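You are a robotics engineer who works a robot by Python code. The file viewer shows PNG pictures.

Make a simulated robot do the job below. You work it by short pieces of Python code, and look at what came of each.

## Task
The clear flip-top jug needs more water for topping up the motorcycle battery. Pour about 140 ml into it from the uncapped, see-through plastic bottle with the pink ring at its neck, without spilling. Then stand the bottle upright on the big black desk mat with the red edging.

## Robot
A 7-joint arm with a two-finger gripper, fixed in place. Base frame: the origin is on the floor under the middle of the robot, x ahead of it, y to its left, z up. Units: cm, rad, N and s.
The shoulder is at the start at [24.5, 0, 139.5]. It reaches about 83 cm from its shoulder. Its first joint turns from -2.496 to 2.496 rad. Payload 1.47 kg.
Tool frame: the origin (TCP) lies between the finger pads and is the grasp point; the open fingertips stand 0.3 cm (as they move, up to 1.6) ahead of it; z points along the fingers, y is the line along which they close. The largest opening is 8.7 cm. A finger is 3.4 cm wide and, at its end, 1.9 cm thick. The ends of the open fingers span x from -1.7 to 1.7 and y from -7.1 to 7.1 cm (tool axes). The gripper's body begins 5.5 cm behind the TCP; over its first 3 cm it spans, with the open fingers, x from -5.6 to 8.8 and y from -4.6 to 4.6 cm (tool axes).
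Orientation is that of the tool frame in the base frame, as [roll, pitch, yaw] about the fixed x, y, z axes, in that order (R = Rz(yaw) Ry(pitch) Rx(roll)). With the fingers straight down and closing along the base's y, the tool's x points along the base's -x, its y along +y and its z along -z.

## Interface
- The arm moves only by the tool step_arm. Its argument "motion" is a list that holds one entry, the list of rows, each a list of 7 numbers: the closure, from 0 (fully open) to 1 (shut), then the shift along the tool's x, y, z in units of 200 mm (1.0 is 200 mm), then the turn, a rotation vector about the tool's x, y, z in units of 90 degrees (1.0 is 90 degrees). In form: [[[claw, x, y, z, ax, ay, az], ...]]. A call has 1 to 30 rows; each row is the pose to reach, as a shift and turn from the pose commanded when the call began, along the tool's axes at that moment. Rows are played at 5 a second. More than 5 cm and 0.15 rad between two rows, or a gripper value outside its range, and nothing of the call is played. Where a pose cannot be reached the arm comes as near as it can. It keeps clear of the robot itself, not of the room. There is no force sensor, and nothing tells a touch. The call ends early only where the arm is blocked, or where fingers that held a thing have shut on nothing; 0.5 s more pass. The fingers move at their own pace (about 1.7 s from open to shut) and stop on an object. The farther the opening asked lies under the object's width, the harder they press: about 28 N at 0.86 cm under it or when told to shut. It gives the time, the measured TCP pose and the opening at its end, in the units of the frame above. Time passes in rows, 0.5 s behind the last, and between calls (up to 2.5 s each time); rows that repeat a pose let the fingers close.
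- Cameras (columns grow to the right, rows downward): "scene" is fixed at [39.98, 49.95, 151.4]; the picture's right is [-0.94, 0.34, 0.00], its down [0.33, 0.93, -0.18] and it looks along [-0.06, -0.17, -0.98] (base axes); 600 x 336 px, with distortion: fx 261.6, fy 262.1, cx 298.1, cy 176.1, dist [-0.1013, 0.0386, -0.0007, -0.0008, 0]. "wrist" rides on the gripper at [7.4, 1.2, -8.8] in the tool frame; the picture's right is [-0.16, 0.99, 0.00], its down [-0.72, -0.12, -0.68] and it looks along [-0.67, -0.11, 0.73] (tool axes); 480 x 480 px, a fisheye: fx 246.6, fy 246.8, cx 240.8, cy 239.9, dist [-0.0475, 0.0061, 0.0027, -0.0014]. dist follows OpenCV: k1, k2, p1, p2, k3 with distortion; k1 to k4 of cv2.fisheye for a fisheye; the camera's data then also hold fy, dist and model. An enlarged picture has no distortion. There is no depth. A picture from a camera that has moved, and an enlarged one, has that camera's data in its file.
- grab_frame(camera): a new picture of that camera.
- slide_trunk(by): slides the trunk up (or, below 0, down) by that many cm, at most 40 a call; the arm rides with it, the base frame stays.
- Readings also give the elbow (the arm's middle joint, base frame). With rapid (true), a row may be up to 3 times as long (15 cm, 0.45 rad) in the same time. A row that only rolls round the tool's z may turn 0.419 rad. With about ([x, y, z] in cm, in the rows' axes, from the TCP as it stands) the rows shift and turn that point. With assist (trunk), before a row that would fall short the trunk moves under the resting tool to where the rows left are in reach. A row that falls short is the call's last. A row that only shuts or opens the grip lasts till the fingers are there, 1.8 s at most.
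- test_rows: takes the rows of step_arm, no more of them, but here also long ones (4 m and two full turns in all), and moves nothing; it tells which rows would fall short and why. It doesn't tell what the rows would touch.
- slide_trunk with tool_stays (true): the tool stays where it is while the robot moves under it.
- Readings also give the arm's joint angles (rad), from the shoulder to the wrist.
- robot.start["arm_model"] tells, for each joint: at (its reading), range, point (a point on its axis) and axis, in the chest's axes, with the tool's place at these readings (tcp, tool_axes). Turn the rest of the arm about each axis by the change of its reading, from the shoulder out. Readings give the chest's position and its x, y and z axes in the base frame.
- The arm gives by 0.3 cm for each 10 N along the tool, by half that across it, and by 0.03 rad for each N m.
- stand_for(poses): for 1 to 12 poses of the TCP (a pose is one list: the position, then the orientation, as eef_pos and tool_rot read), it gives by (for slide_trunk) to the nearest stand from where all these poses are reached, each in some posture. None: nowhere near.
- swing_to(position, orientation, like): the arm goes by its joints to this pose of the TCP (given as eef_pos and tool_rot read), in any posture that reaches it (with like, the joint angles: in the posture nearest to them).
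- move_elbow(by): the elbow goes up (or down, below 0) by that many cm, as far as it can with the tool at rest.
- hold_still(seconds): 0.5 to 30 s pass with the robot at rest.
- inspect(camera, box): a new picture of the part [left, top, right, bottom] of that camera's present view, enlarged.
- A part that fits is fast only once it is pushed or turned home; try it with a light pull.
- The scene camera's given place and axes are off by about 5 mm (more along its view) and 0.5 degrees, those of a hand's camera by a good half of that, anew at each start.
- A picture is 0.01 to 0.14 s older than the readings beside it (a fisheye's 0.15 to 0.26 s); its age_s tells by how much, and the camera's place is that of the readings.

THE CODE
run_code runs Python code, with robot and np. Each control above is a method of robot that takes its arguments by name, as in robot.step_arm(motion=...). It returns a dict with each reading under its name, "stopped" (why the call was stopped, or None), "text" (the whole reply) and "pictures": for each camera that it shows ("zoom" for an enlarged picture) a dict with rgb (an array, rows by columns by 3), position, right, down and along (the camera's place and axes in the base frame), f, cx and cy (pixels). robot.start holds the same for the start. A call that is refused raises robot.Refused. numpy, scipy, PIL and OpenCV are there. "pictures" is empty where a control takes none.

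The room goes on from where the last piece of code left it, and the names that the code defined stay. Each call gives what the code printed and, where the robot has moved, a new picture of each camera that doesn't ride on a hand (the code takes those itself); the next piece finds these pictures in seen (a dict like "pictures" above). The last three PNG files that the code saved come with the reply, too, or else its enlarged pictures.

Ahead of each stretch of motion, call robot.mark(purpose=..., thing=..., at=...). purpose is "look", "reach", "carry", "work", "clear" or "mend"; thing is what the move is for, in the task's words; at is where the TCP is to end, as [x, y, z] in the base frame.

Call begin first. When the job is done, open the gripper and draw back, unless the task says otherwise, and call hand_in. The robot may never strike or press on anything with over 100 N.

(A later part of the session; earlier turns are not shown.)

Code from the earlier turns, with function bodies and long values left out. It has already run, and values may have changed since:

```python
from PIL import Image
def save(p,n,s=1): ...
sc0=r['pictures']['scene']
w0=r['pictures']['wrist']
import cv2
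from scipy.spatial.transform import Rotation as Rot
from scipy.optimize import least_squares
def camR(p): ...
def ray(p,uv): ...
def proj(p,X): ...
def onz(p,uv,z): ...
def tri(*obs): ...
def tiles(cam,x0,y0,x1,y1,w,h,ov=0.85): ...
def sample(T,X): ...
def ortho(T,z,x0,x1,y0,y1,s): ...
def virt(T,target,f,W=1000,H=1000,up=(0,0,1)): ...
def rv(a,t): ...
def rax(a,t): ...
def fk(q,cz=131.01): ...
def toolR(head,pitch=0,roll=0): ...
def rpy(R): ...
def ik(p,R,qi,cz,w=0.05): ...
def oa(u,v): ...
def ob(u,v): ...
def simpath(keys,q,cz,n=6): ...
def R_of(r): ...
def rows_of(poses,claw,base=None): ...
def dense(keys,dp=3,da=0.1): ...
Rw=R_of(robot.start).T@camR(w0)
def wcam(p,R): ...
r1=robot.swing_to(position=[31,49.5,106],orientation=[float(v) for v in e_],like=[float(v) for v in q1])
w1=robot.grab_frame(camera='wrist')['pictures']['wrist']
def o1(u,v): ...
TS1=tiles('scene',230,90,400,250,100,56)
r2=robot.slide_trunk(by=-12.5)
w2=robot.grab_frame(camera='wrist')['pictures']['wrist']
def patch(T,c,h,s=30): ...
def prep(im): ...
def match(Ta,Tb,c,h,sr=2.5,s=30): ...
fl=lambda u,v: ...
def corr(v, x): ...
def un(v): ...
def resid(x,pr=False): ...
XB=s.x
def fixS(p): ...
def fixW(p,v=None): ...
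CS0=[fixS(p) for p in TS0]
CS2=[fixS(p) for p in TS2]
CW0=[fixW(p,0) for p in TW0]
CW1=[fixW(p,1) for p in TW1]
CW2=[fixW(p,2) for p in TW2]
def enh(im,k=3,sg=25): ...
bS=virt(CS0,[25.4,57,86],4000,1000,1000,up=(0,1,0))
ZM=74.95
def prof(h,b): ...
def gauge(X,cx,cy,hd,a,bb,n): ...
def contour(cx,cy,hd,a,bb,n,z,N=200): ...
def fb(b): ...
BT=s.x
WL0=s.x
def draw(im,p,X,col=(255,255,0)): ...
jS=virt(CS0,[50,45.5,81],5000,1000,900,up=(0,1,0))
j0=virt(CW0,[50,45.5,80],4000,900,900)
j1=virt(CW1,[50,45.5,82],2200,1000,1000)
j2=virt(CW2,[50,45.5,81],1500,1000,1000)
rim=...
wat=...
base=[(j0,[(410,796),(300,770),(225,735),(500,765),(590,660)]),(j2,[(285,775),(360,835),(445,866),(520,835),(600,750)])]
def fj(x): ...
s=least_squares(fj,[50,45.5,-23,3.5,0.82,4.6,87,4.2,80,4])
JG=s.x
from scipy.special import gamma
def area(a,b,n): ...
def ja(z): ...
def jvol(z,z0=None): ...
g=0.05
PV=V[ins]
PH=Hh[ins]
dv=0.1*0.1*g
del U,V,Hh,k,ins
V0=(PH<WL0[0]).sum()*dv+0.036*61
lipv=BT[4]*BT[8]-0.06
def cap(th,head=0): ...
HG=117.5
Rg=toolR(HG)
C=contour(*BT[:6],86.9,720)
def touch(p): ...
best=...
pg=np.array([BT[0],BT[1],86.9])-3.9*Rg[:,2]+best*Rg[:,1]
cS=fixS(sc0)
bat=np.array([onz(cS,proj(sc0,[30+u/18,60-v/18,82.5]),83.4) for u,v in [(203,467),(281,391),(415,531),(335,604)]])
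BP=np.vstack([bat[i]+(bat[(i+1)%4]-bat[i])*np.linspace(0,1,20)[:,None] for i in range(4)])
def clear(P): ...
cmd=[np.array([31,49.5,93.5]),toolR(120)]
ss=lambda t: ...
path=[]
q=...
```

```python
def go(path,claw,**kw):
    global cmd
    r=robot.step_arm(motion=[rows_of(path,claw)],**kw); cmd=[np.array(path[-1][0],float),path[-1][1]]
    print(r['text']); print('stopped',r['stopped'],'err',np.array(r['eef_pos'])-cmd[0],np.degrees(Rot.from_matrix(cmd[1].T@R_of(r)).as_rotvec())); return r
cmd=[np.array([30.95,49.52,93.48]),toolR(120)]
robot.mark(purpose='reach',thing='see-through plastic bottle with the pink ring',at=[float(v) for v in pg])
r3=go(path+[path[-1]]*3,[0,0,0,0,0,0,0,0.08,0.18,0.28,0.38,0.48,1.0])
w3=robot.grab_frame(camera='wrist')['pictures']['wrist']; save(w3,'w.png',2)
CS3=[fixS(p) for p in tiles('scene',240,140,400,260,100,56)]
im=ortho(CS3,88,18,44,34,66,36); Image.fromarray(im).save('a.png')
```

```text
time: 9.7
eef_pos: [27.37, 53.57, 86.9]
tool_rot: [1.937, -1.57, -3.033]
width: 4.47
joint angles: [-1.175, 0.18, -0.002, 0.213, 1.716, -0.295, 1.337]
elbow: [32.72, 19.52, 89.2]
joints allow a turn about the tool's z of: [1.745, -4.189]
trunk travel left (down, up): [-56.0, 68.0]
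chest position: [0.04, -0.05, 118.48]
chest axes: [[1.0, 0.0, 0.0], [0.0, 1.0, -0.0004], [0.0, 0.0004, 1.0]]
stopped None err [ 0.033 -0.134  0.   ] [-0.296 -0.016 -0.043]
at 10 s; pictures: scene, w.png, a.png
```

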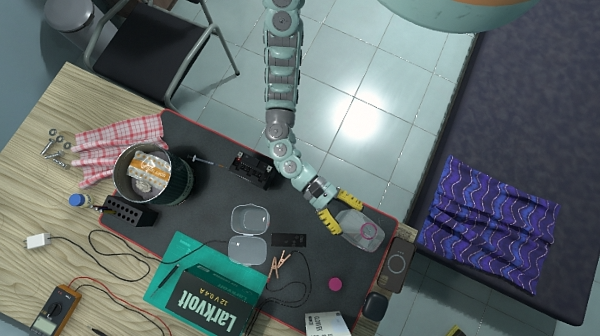

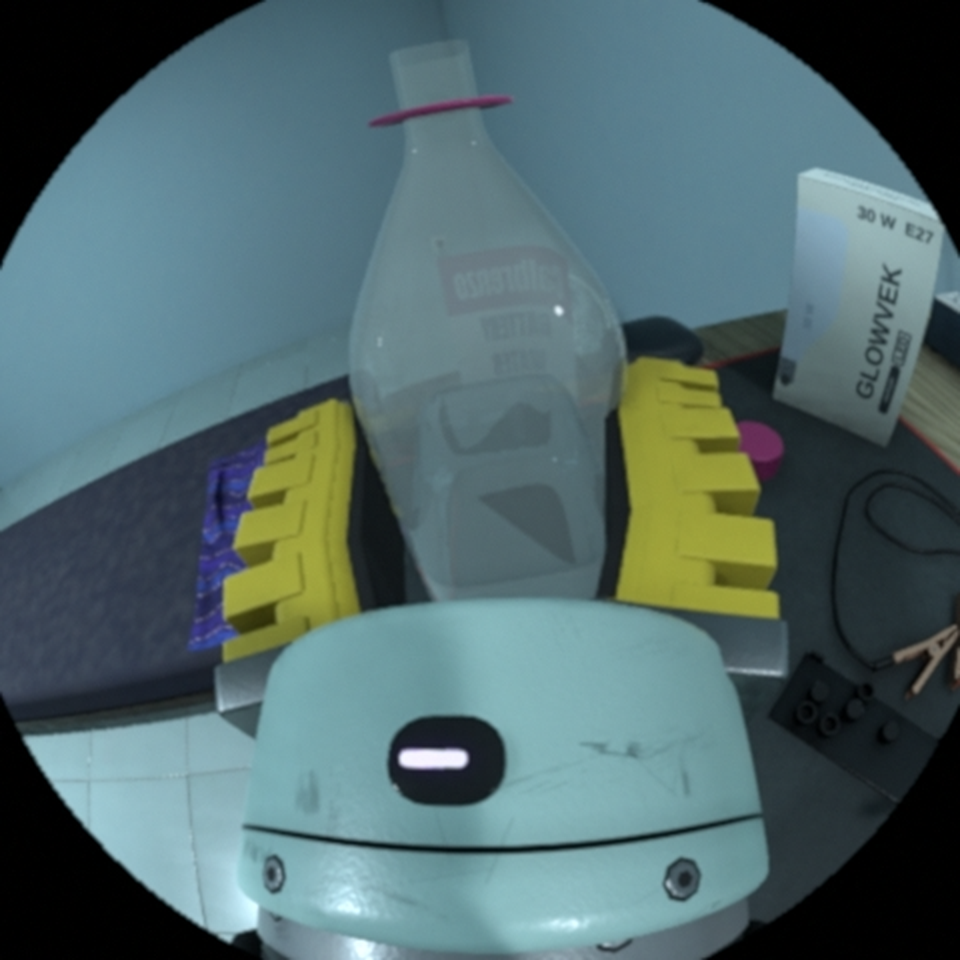

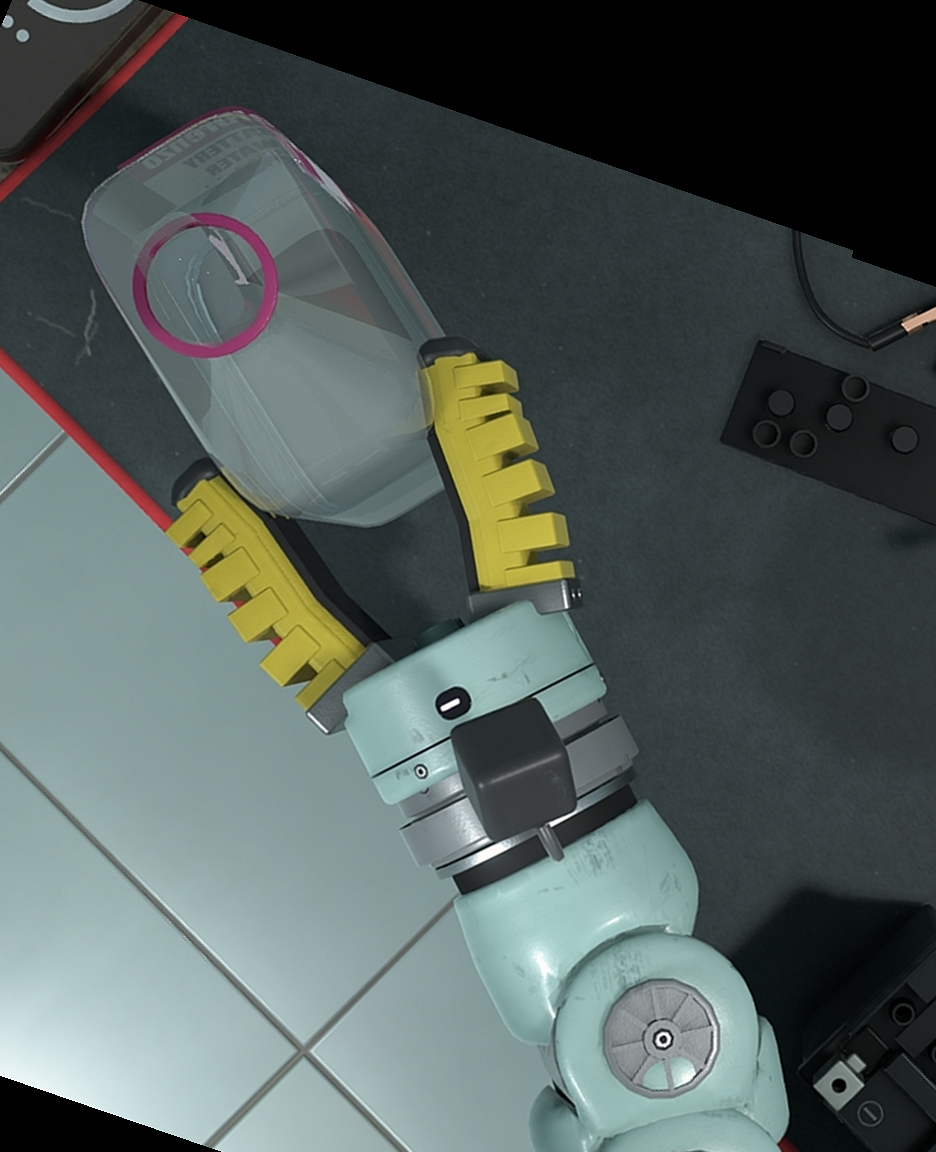

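```python
pw_nom=np.array([7.4,1.2,-8.8])
for r_,w_ in [(robot.start,w0),(r1,w1),(r2,w2),(r3,w3)]: print(R_of(r_).T@(w_['position']-r_['eef_pos']),np.degrees(Rot.from_matrix(R_of(r_).T@camR(w_)@Rw.T).as_rotvec()))
pwm=np.mean([R_of(r_).T@(w_['position']-r_['eef_pos']) for r_,w_ in [(robot.start,w0),(r1,w1),(r2,w2),(r3,w3)]],0)
Rwc=Rot.from_rotvec(XB[9:12]).as_matrix()@Rw; pwc=pwm+XB[6:9]
def toolT(T):
    return [dict(p,position=pwc,right=Rwc[:,0],down=Rwc[:,1],along=Rwc[:,2]) for p in T]
def wview():
    T=tiles('wrist',150,5,340,310,80,80); return T,virt(toolT(T),[2.5,0,4],800,800,1300,up=(1,0,0))
TW3,h3=wview()
robot.mark(purpose='carry',thing='see-through plastic bottle with the pink ring',at=[float(pg[0]),float(pg[1]),90.4])
path=[(pg+[0,0,3.5*ss(t)],Rg) for t in np.linspace(0,1,7)[1:]]
r4=go(path,1.0)
TW4,h4=wview()
Image.fromarray(np.hstack([enh(h3['rgb'],2),enh(h4['rgb'],2)])).save('a.png')
CS4=[fixS(p) for p in tiles('scene',240,140,400,260,100,56)]
Image.fromarray(ortho(CS4,91.5,18,44,34,66,36)).save('b.png')
```

```text
[ 7.488  1.199 -8.713] [-0.  0. -0.]
[ 7.338  1.205 -8.881] [-0.143 -0.013 -0.119]
[ 7.389  1.175 -9.02 ] [-0.066 -0.012 -0.136]
[ 7.367  1.176 -8.902] [ 0.226  0.064 -0.258]
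time: 11.3
eef_pos: [27.35, 53.67, 90.41]
tool_rot: [-0.885, -1.567, -0.205]
width: 0.0
joint angles: [-1.232, 0.168, 0.037, 0.269, 1.628, -0.284, 1.588]
elbow: [33.03, 19.17, 90.21]
joints allow a turn about the tool's z of: [1.396, -4.538]
trunk travel left (down, up): [-56.0, 68.0]
chest position: [0.05, -0.03, 118.48]
chest axes: [[1.0, 0.0, 0.0001], [0.0, 1.0, -0.0002], [-0.0001, 0.0002, 1.0]]
stopped in row 6: the held thing left the tool; the commanded pose is now the measured one
stopped stopped in row 6: the held thing left the tool; the commanded pose is now the measured one err [ 0.013 -0.034  0.01 ] [0.048 0.138 0.168]
at 11 s; pictures: scene, a.png, b.png
```

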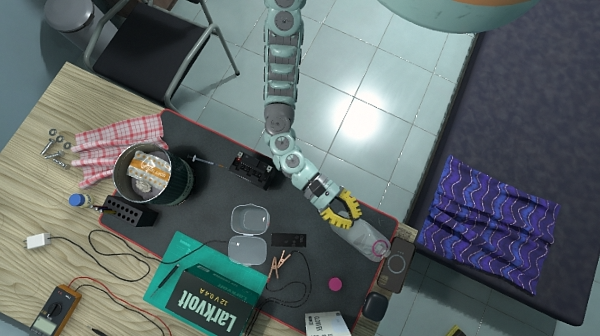

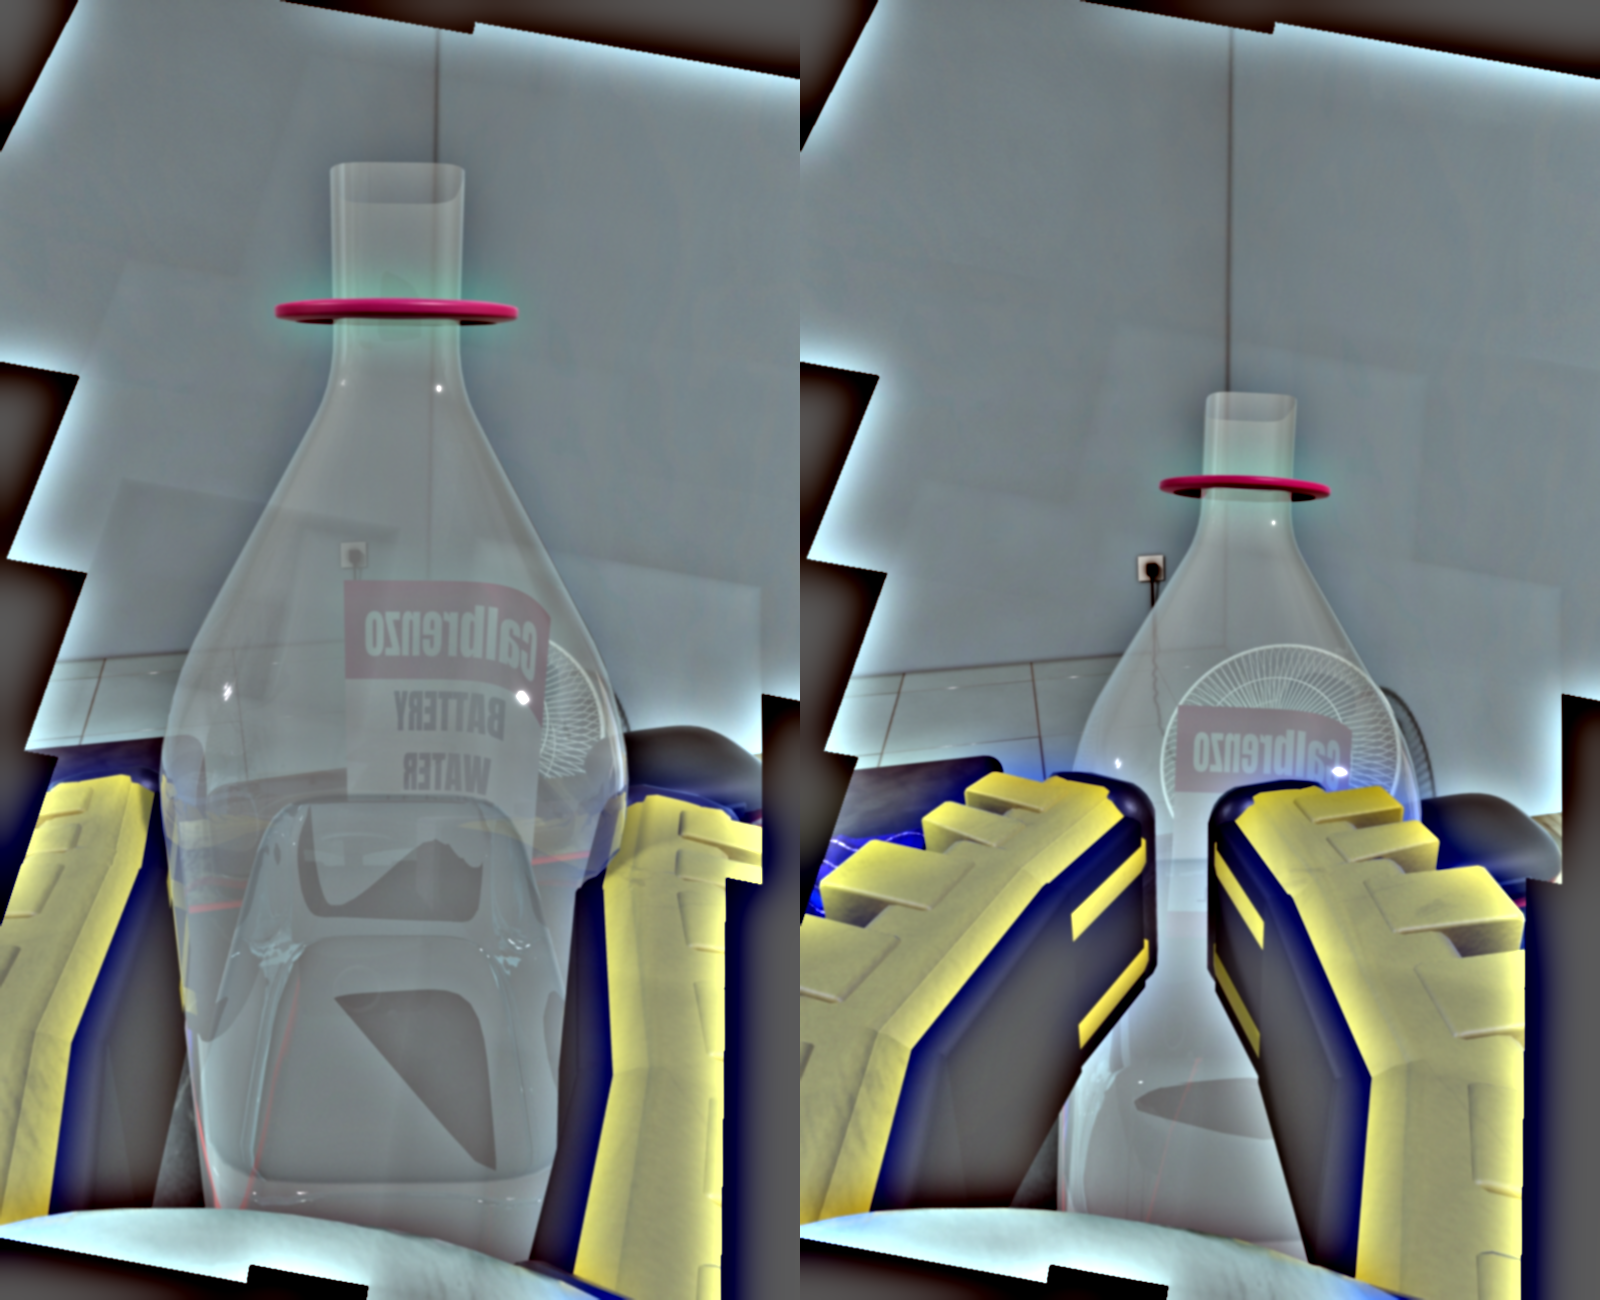

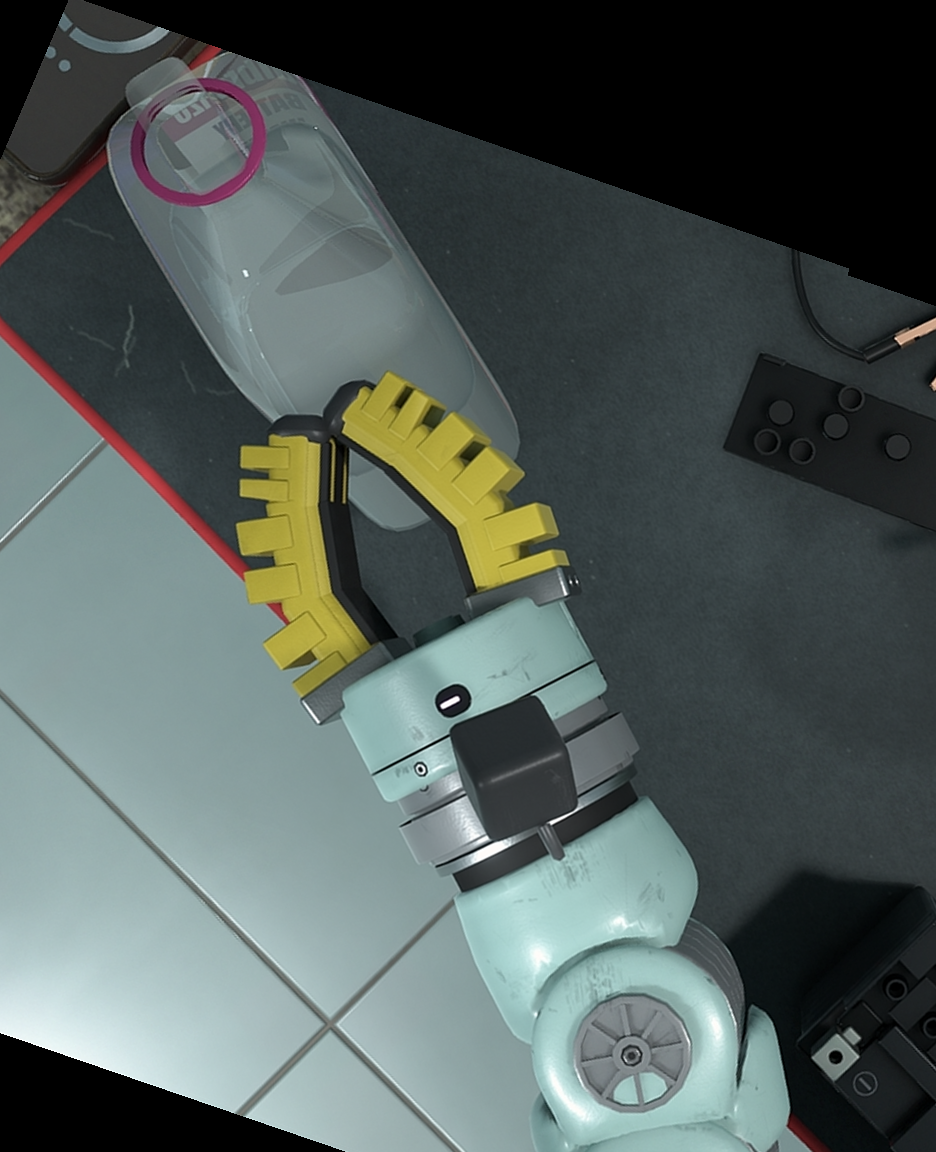

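```python
TW5,h5=wview()
w5=robot.grab_frame(camera='wrist'); print(w5['text']); save(w5['pictures']['wrist'],'w.png',2)
CS5=[fixS(p) for p in tiles('scene',280,160,420,290,100,56)]
Image.fromarray(ortho(CS5,91.5,16,42,42,70,36)).save('b.png')
Image.fromarray(enh(h5['rgb'],2)).save('a.png')
```

```text
taken
at 11 s; pictures: w.png, b.png, a.png
```

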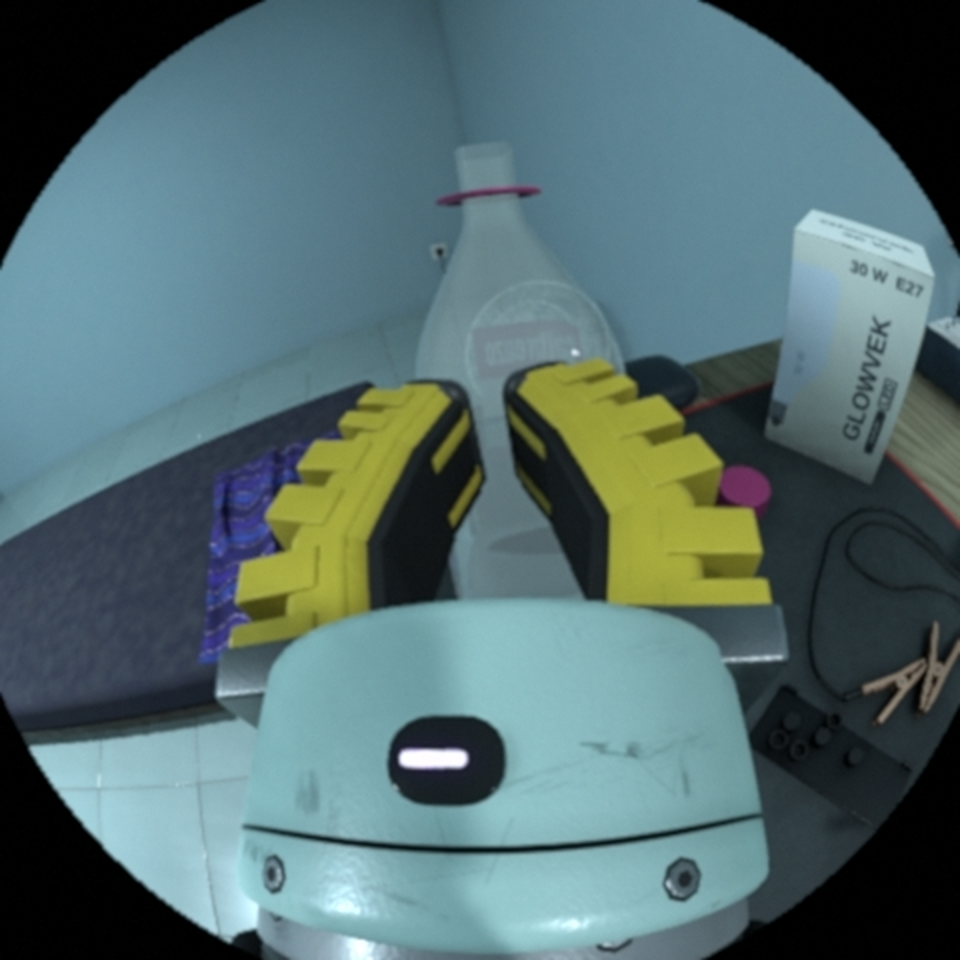

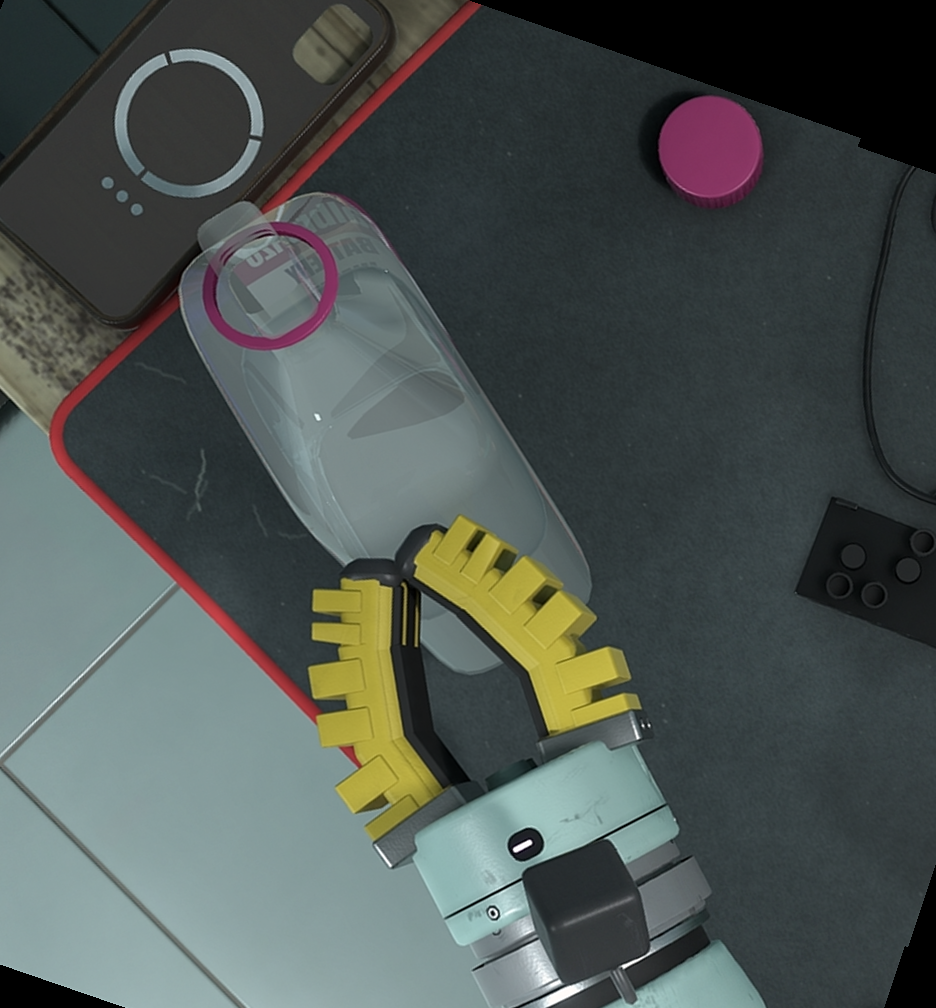

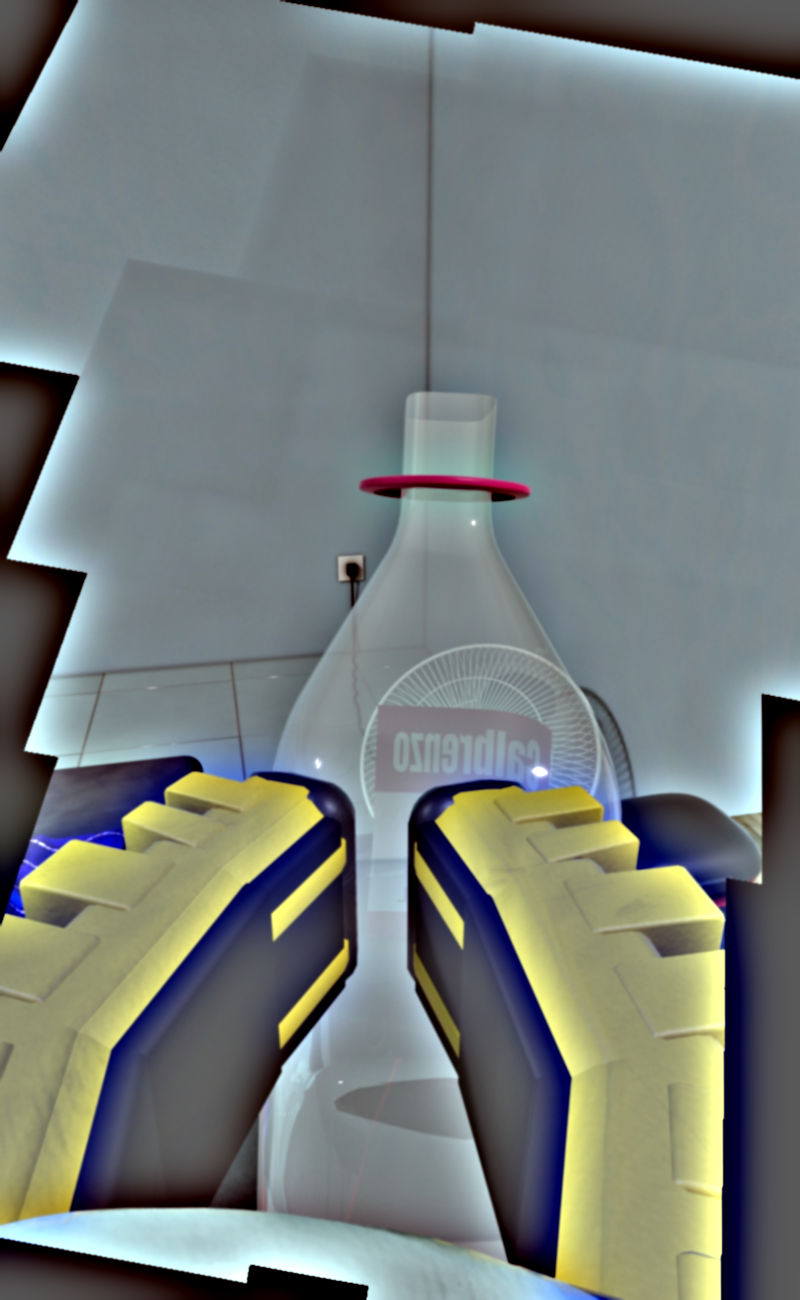

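```python
cmd=[np.array([27.34,53.68,90.4]),Rg]
pb=cmd[0]-3.7*Rg[:,2]
robot.mark(purpose='mend',thing='see-through plastic bottle with the pink ring',at=[float(v) for v in pb])
path=[(cmd[0]+(pb-cmd[0])*ss(t),Rg) for t in np.linspace(0,1,11)[1:]]
r6=go(path+[path[-1]],[1]*8+[0.9,0.75,0])
TW6,h6=wview()
w6=robot.grab_frame(camera='wrist')['pictures']['wrist']; save(w6,'w.png',2)
CS6=[fixS(p) for p in tiles('scene',260,150,420,290,100,56)]
Image.fromarray(ortho(CS6,91.5,16,42,40,68,36)).save('b.png')
Image.fromarray(enh(h6['rgb'],2)).save('a.png')
```

```text
time: 14.6
eef_pos: [29.14, 50.37, 90.43]
tool_rot: [-1.973, -1.566, 0.878]
width: 8.71
joint angles: [-1.187, 0.127, 0.07, 0.318, 1.628, -0.3, 1.688]
elbow: [33.91, 16.25, 89.28]
joints allow a turn about the tool's z of: [1.396, -4.538]
trunk travel left (down, up): [-56.0, 68.0]
chest position: [0.04, -0.02, 118.48]
chest axes: [[1.0, 0.0, 0.0], [0.0, 1.0, 0.0], [0.0, 0.0, 1.0]]
stopped None err [ 0.092 -0.028  0.03 ] [-0.239 -0.107  0.253]
at 15 s; pictures: scene, w.png, b.png, a.png
```

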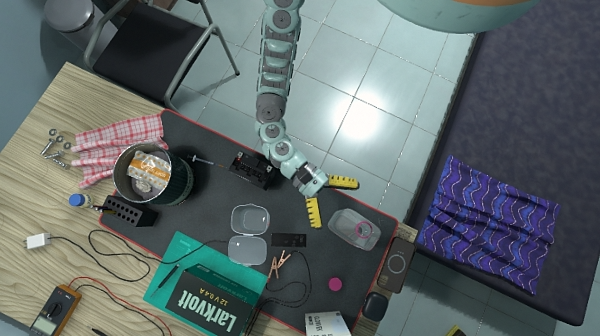

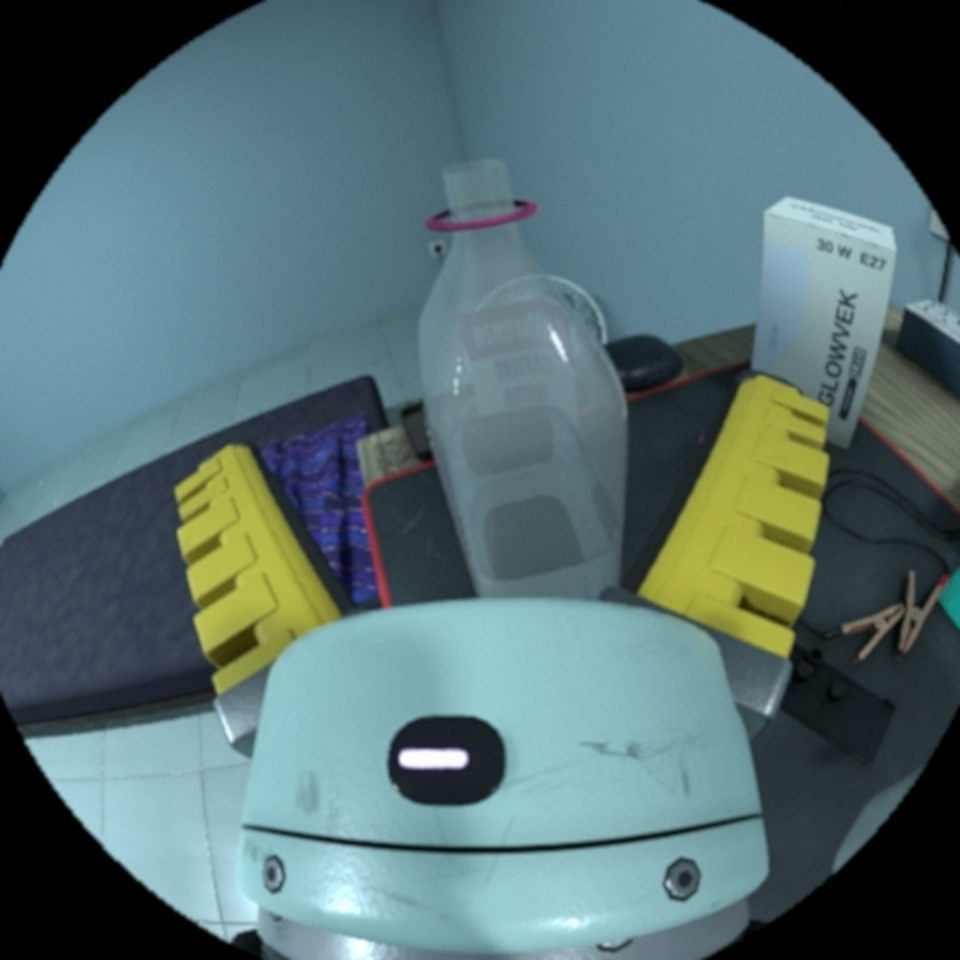

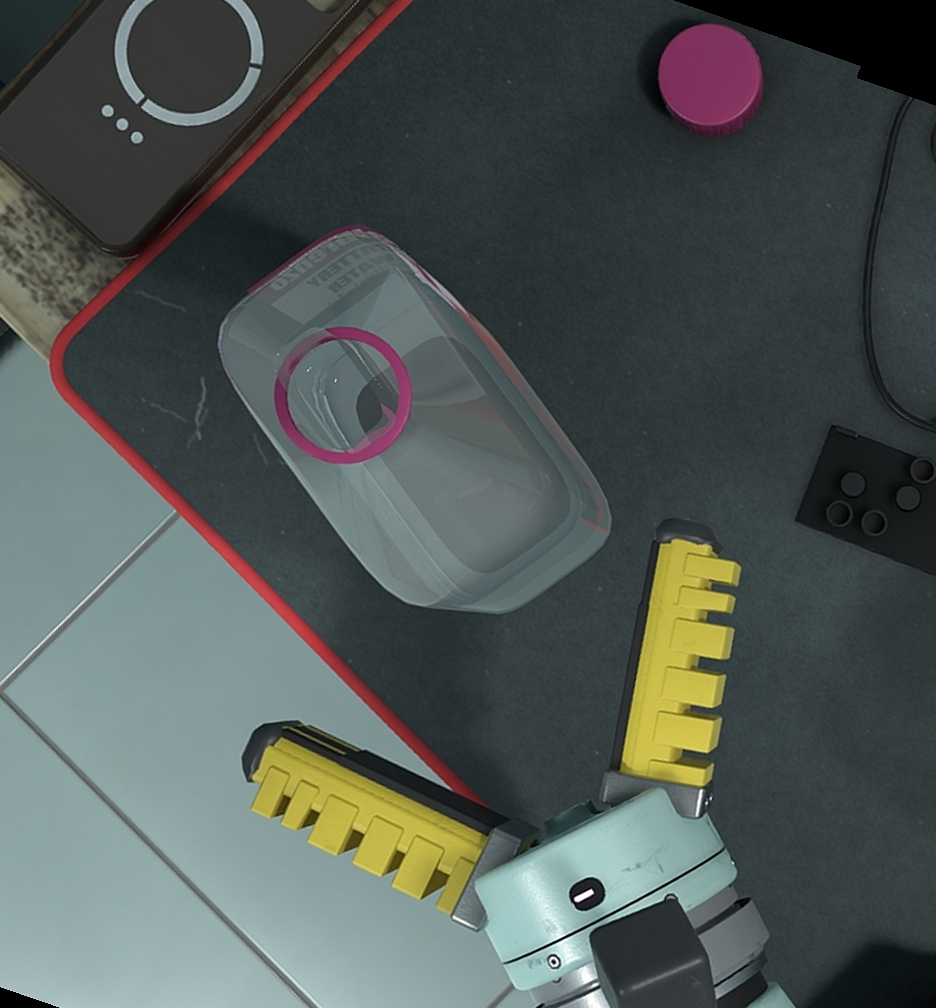

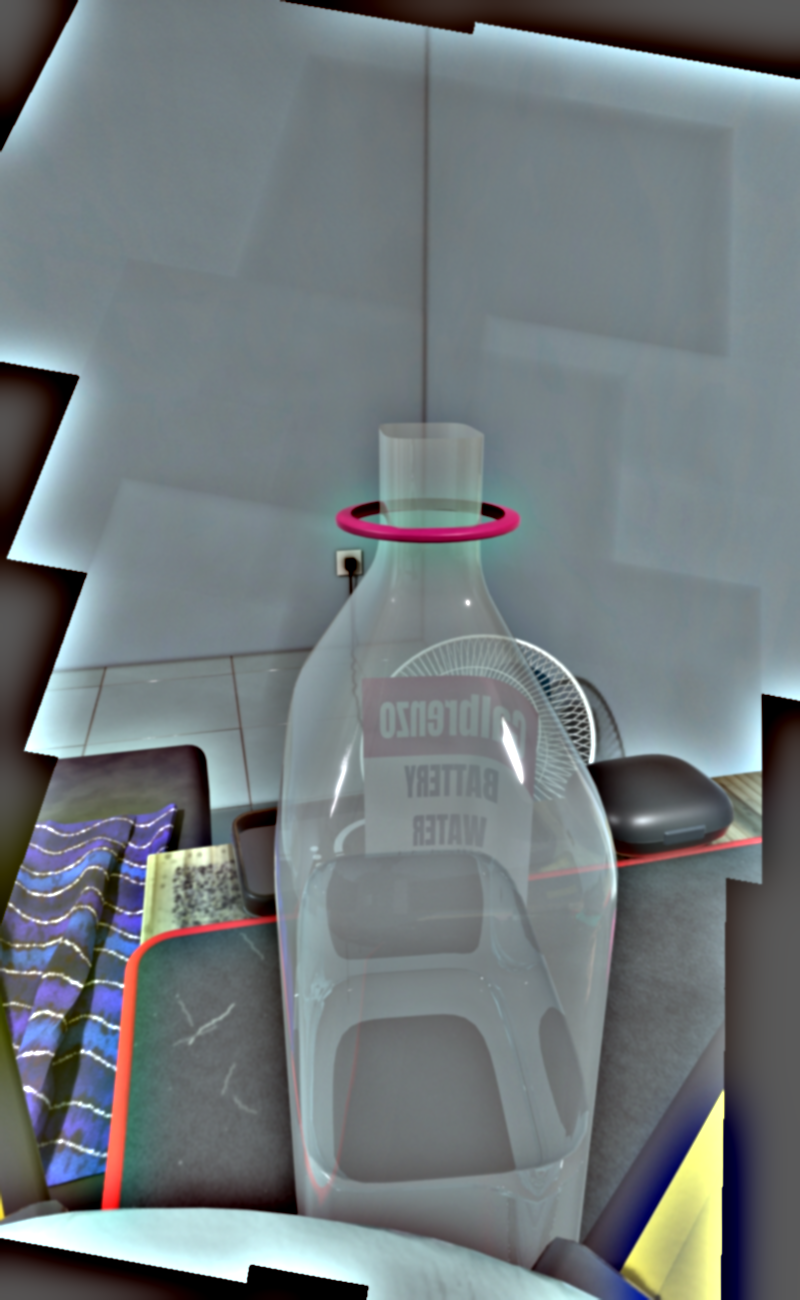

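```python
def toolortho(T,r,x,s=55,y=(-6,6),z=(-8,4),wrist=False):
    Y,Z=np.meshgrid(np.arange(y[0],y[1],1/s),np.arange(z[1],z[0],-1/s)); L=np.dstack([np.full_like(Y,x),Y,Z])
    im=sample(toolT(T),L) if wrist else sample(T,np.array(r['eef_pos'])+L@R_of(r).T)
    for yy in range(y[0],y[1]):
        for zz in range(z[0],z[1]): cv2.circle(im,(int((yy-y[0])*s),int((z[1]-zz)*s)),2 if yy or zz else 5,(255,0,0),-1)
    return im
Image.fromarray(np.hstack([toolortho(CS3,r3,1.6),toolortho(CS4,r4,1.6),toolortho(CS6,r6,1.6)])).save('a.png')
Image.fromarray(np.hstack([toolortho(TW3,r3,1.6,wrist=True),toolortho(TW4,r4,1.6,wrist=True),toolortho(TW6,r6,1.6,wrist=True)])).save('b.png')
bS6=virt(CS6,[26.3,56.6,86],4000,1000,1000,up=(0,1,0)); Image.fromarray(enh(bS6['rgb'])).save('c.png')
```

```text
at 15 s; pictures: a.png, b.png, c.png
```

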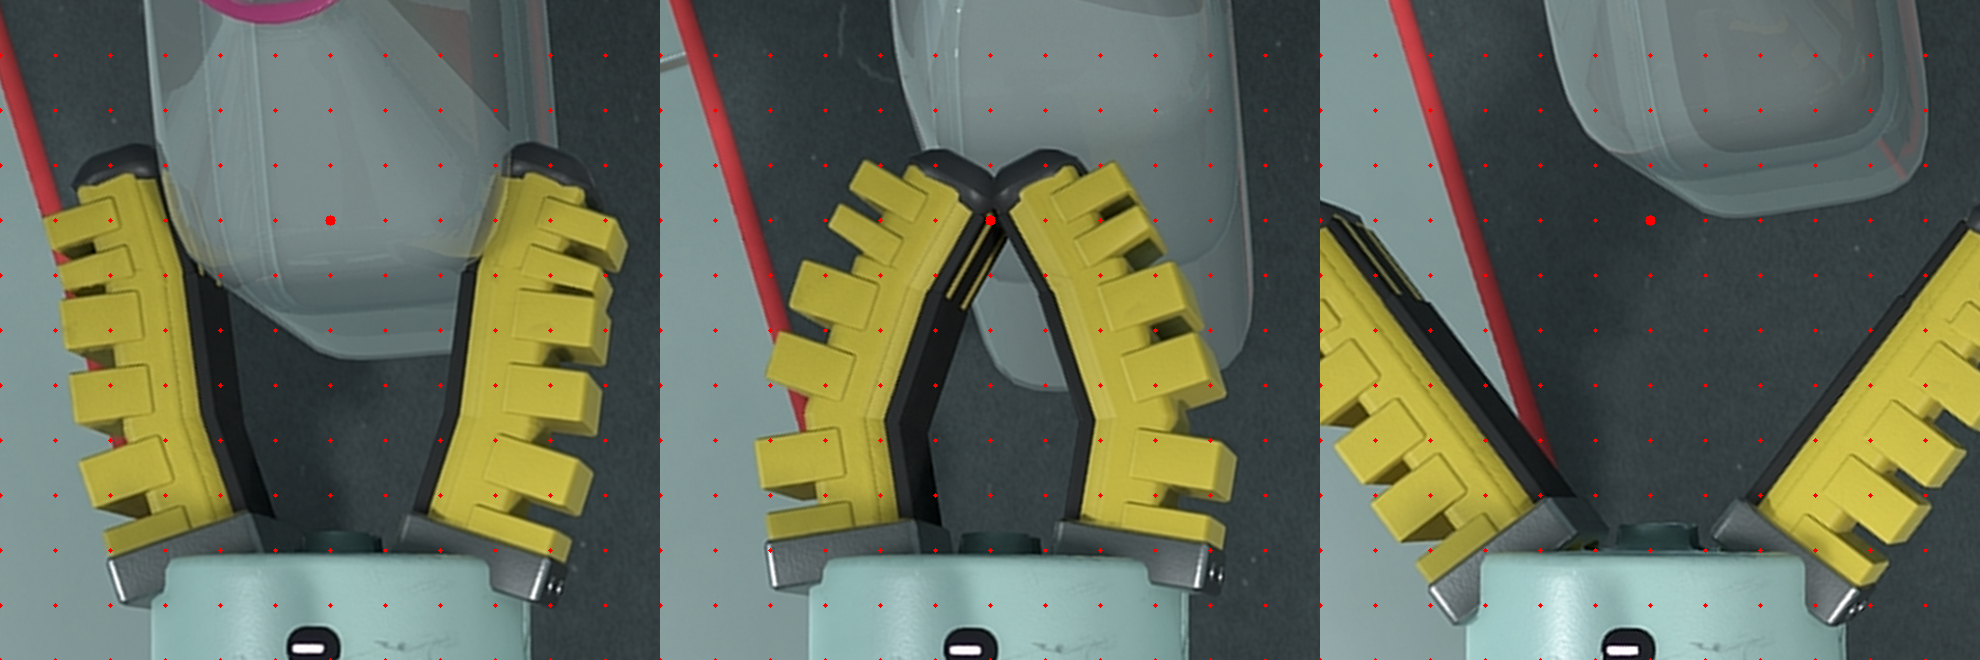

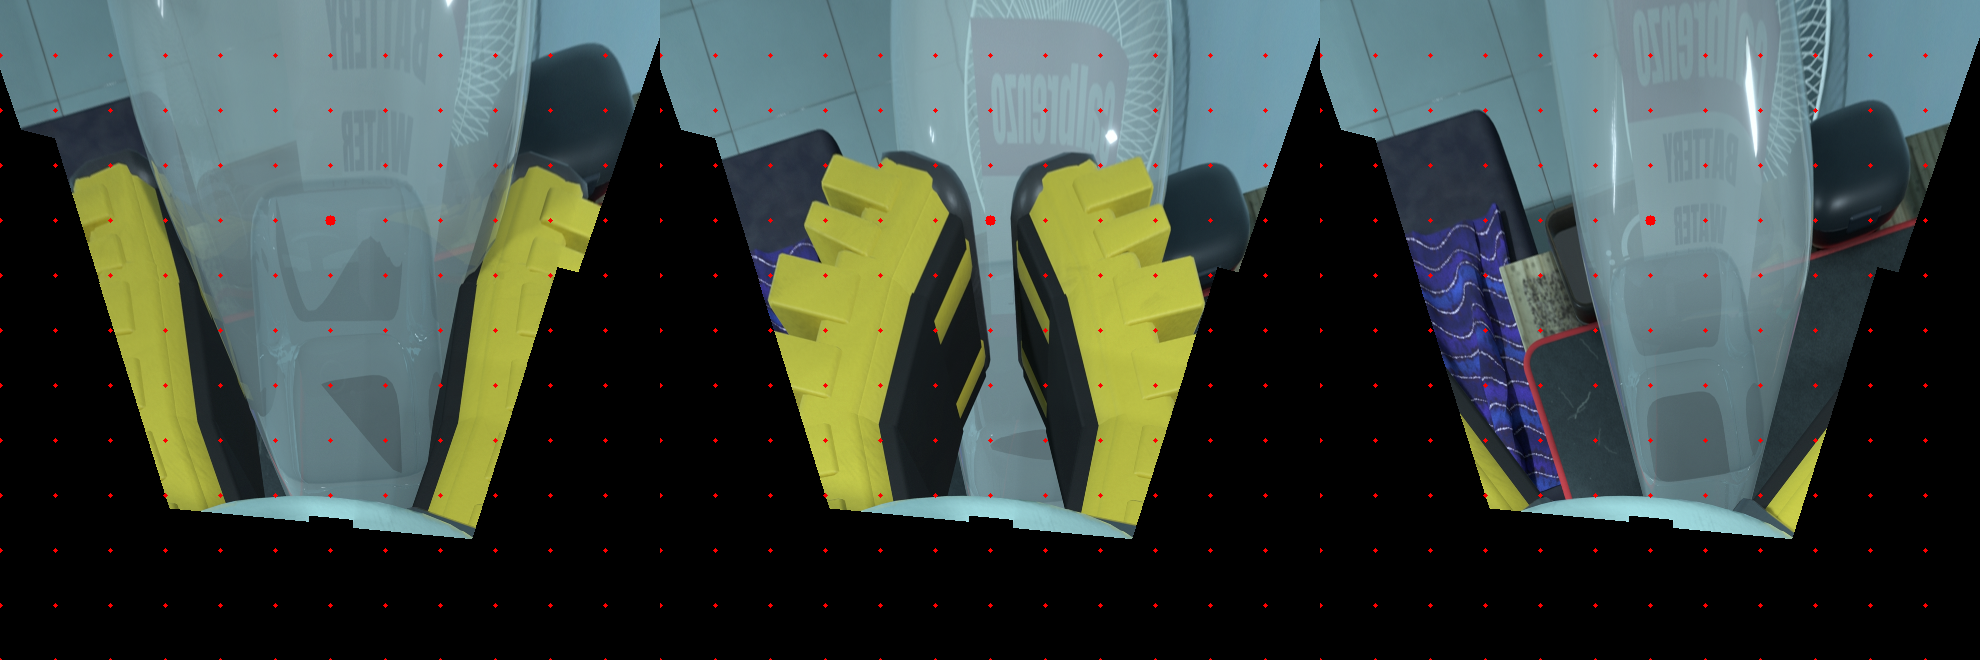

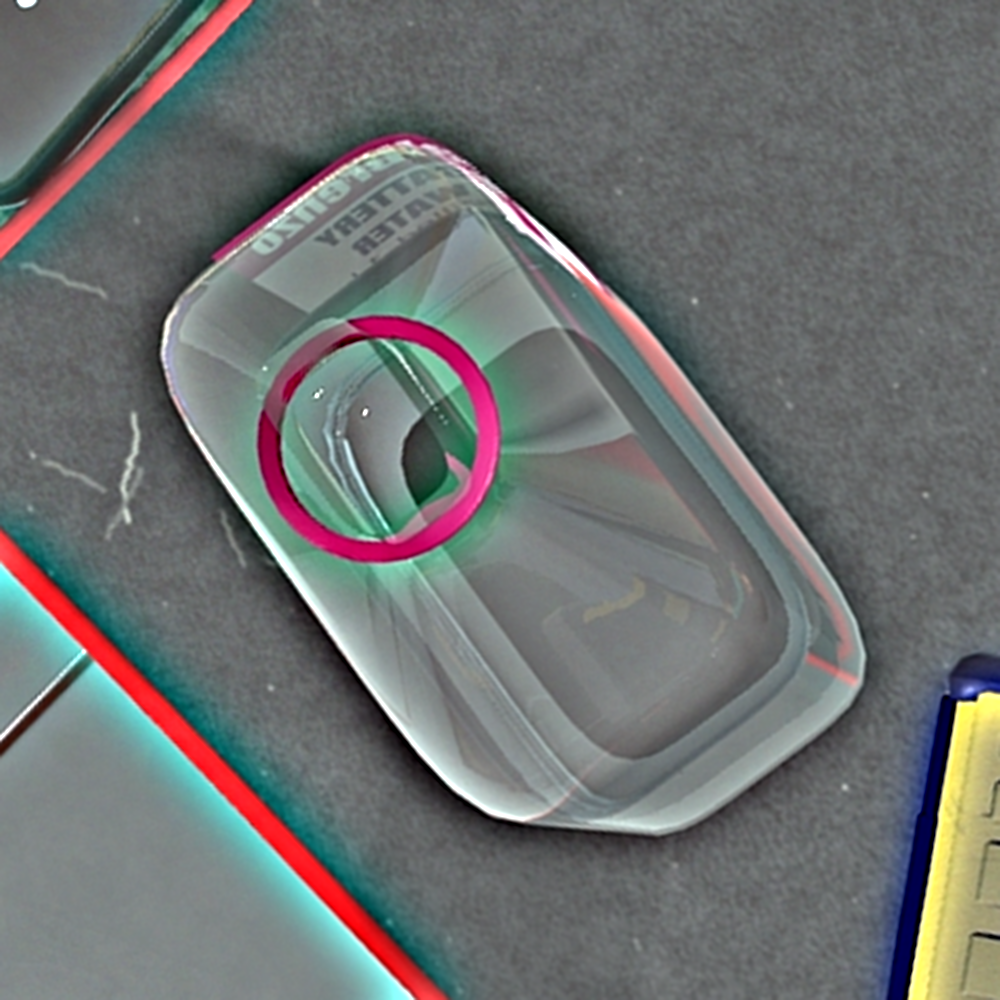

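```python
def fitpose(sil,x0):
    def f(x):
        b=BT.copy(); b[:3]=x; out=[]; hs=np.linspace(0,b[9],500)
        for p,pts in sil:
            d=ray(p,pts); X=p['position']+d[:,None,:]*((ZM+hs[None,:]-p['position'][2])/d[:,2:3])[...,None]
            out.append((gauge(X,*b[:6])-prof(hs,b)).min(1)*3.5)
        return np.concatenate(out)
    s=least_squares(f,x0); print(s.x,s.fun.std()); return s.x
B2=BT.copy(); B2[:3]=fitpose([(bS6,[(162,350),(172,400),(235,505),(310,620),(390,732),(440,790),(492,818),(580,828),(660,834),(760,788),(845,718),(866,665),(842,600),(785,520),(715,412),(655,332),(180,298)])],[26.3,56.6,124])
print(onz(bS6,(379,440),94.62),onz(bS,(370,436),94.62))
for HG,zc,zg in [(124,2.5,86.9),(121,2.5,86.9),(120,2.5,86.9),(121,2.5,87.2),(118,2.5,86.9)]:
    R=toolR(HG); b=toolR(B2[2]); p=np.array([B2[0],B2[1],zg])-3.3*b[:,2]+(3.3-zc)*R[:,2]
    for cz in [118.5,122]:
        q,e=ik(p,R,np.array(r3['joint angles']),cz); print(HG,zc,cz,p,q,round(e,2),clear(fk(q,cz)[2]))
print(clear(fk(np.array(r3['joint angles']),118.48)[2]))
```

```text
[ 26.279  56.611 124.826] 0.04669052669077334
[26.276 56.638 94.62 ] [25.348 57.055 94.62 ]
124 2.5 118.5 [27.717 54.566 86.9  ] [-1.132  0.249  0.     0.122  1.766 -0.355  1.184] 0.0 4.2675080087325306
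124 2.5 122 [27.717 54.566 86.9  ] [-1.2    0.328  0.038 -0.04   1.986 -0.4    0.759] 0.36 5.081921866857348
121 2.5 118.5 [27.752 54.588 86.9  ] [-1.145  0.226 -0.004  0.152  1.757 -0.329  1.231] 0.0 4.517358598217335
121 2.5 122 [27.752 54.588 86.9  ] [-1.17   0.287  0.012  0.02   1.973 -0.365  0.847] 0.0 4.916398275086989
120 2.5 118.5 [27.764 54.595 86.9  ] [-1.149  0.22  -0.005  0.161  1.754 -0.321  1.244] 0.0 4.656280546507883
120 2.5 122 [27.764 54.595 86.9  ] [-1.16   0.272  0.002  0.042  1.958 -0.352  0.883] 0.0 4.993849840605777
121 2.5 118.5 [27.752 54.588 87.2  ] [-1.148  0.224 -0.002  0.16   1.746 -0.328  1.256] 0.0 4.754451130793204
121 2.5 122 [27.752 54.588 87.2  ] [-1.157  0.277  0.005  0.04   1.941 -0.358  0.897] 0.0 5.130390032974393
118 2.5 118.5 [27.788 54.609 86.9  ] [-1.159  0.208 -0.008  0.177  1.747 -0.304  1.267] 0.0 5.00172596562763
118 2.5 122 [27.788 54.609 86.9  ] [-1.149  0.251 -0.011  0.073  1.941 -0.331  0.928] 0.0 5.24946222836878
5.48305627354735
at 15 s; pictures: none, as the robot has not moved
```

```python
CS1=[fixS(p) for p in TS1]
P=fk(np.array(r1['joint angles']),131.06)[2]; ax=un(np.cross(P[11]-P[10],P[12]-P[11])); ax*=np.sign(ax[2]); print(P[9:],ax)
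for (u,v),j in [((442,643),13),((463,753),12)]:
    d=ray(cS,proj(sc0,[20+u/22,60-v/22,106]))
    for jj in (j-1,j):
        t,res,_,_=np.linalg.lstsq(np.c_[d,-ax],P[jj]-cS['position'],rcond=None); print(jj,t,res)
im=ortho(CS1,106,30,48,24,46,45)
for p_ in P[10:]:
    X=onz(cS,proj(cS,p_),106); cv2.circle(im,(int((X[0]-30)*45),int((46-X[1])*45)),4,(255,0,0),-1); cv2.circle(im,(int((X[0]-30)*45),int((46-X[1])*45)),int(3.5*45),(255,0,0),1)
Image.fromarray(im).save('a.png')
```

```text
[[ 36.466  16.148 103.317]
 [ 38.468  20.31  104.19 ]
 [ 40.469  24.472 105.064]
 [ 41.025  29.095 105.706]
 [ 40.076  33.685 106.049]
 [ 37.072  38.879 106.058]
 [ 30.945  49.475 106.076]] [-0.192 -0.112  0.975]
12 [51.971 -2.662] [5.503]
13 [44.175  4.025] [0.012]
11 [54.39  -2.438] [0.305]
12 [46.341  4.126] [0.004]
at 15 s; pictures: a.png
```

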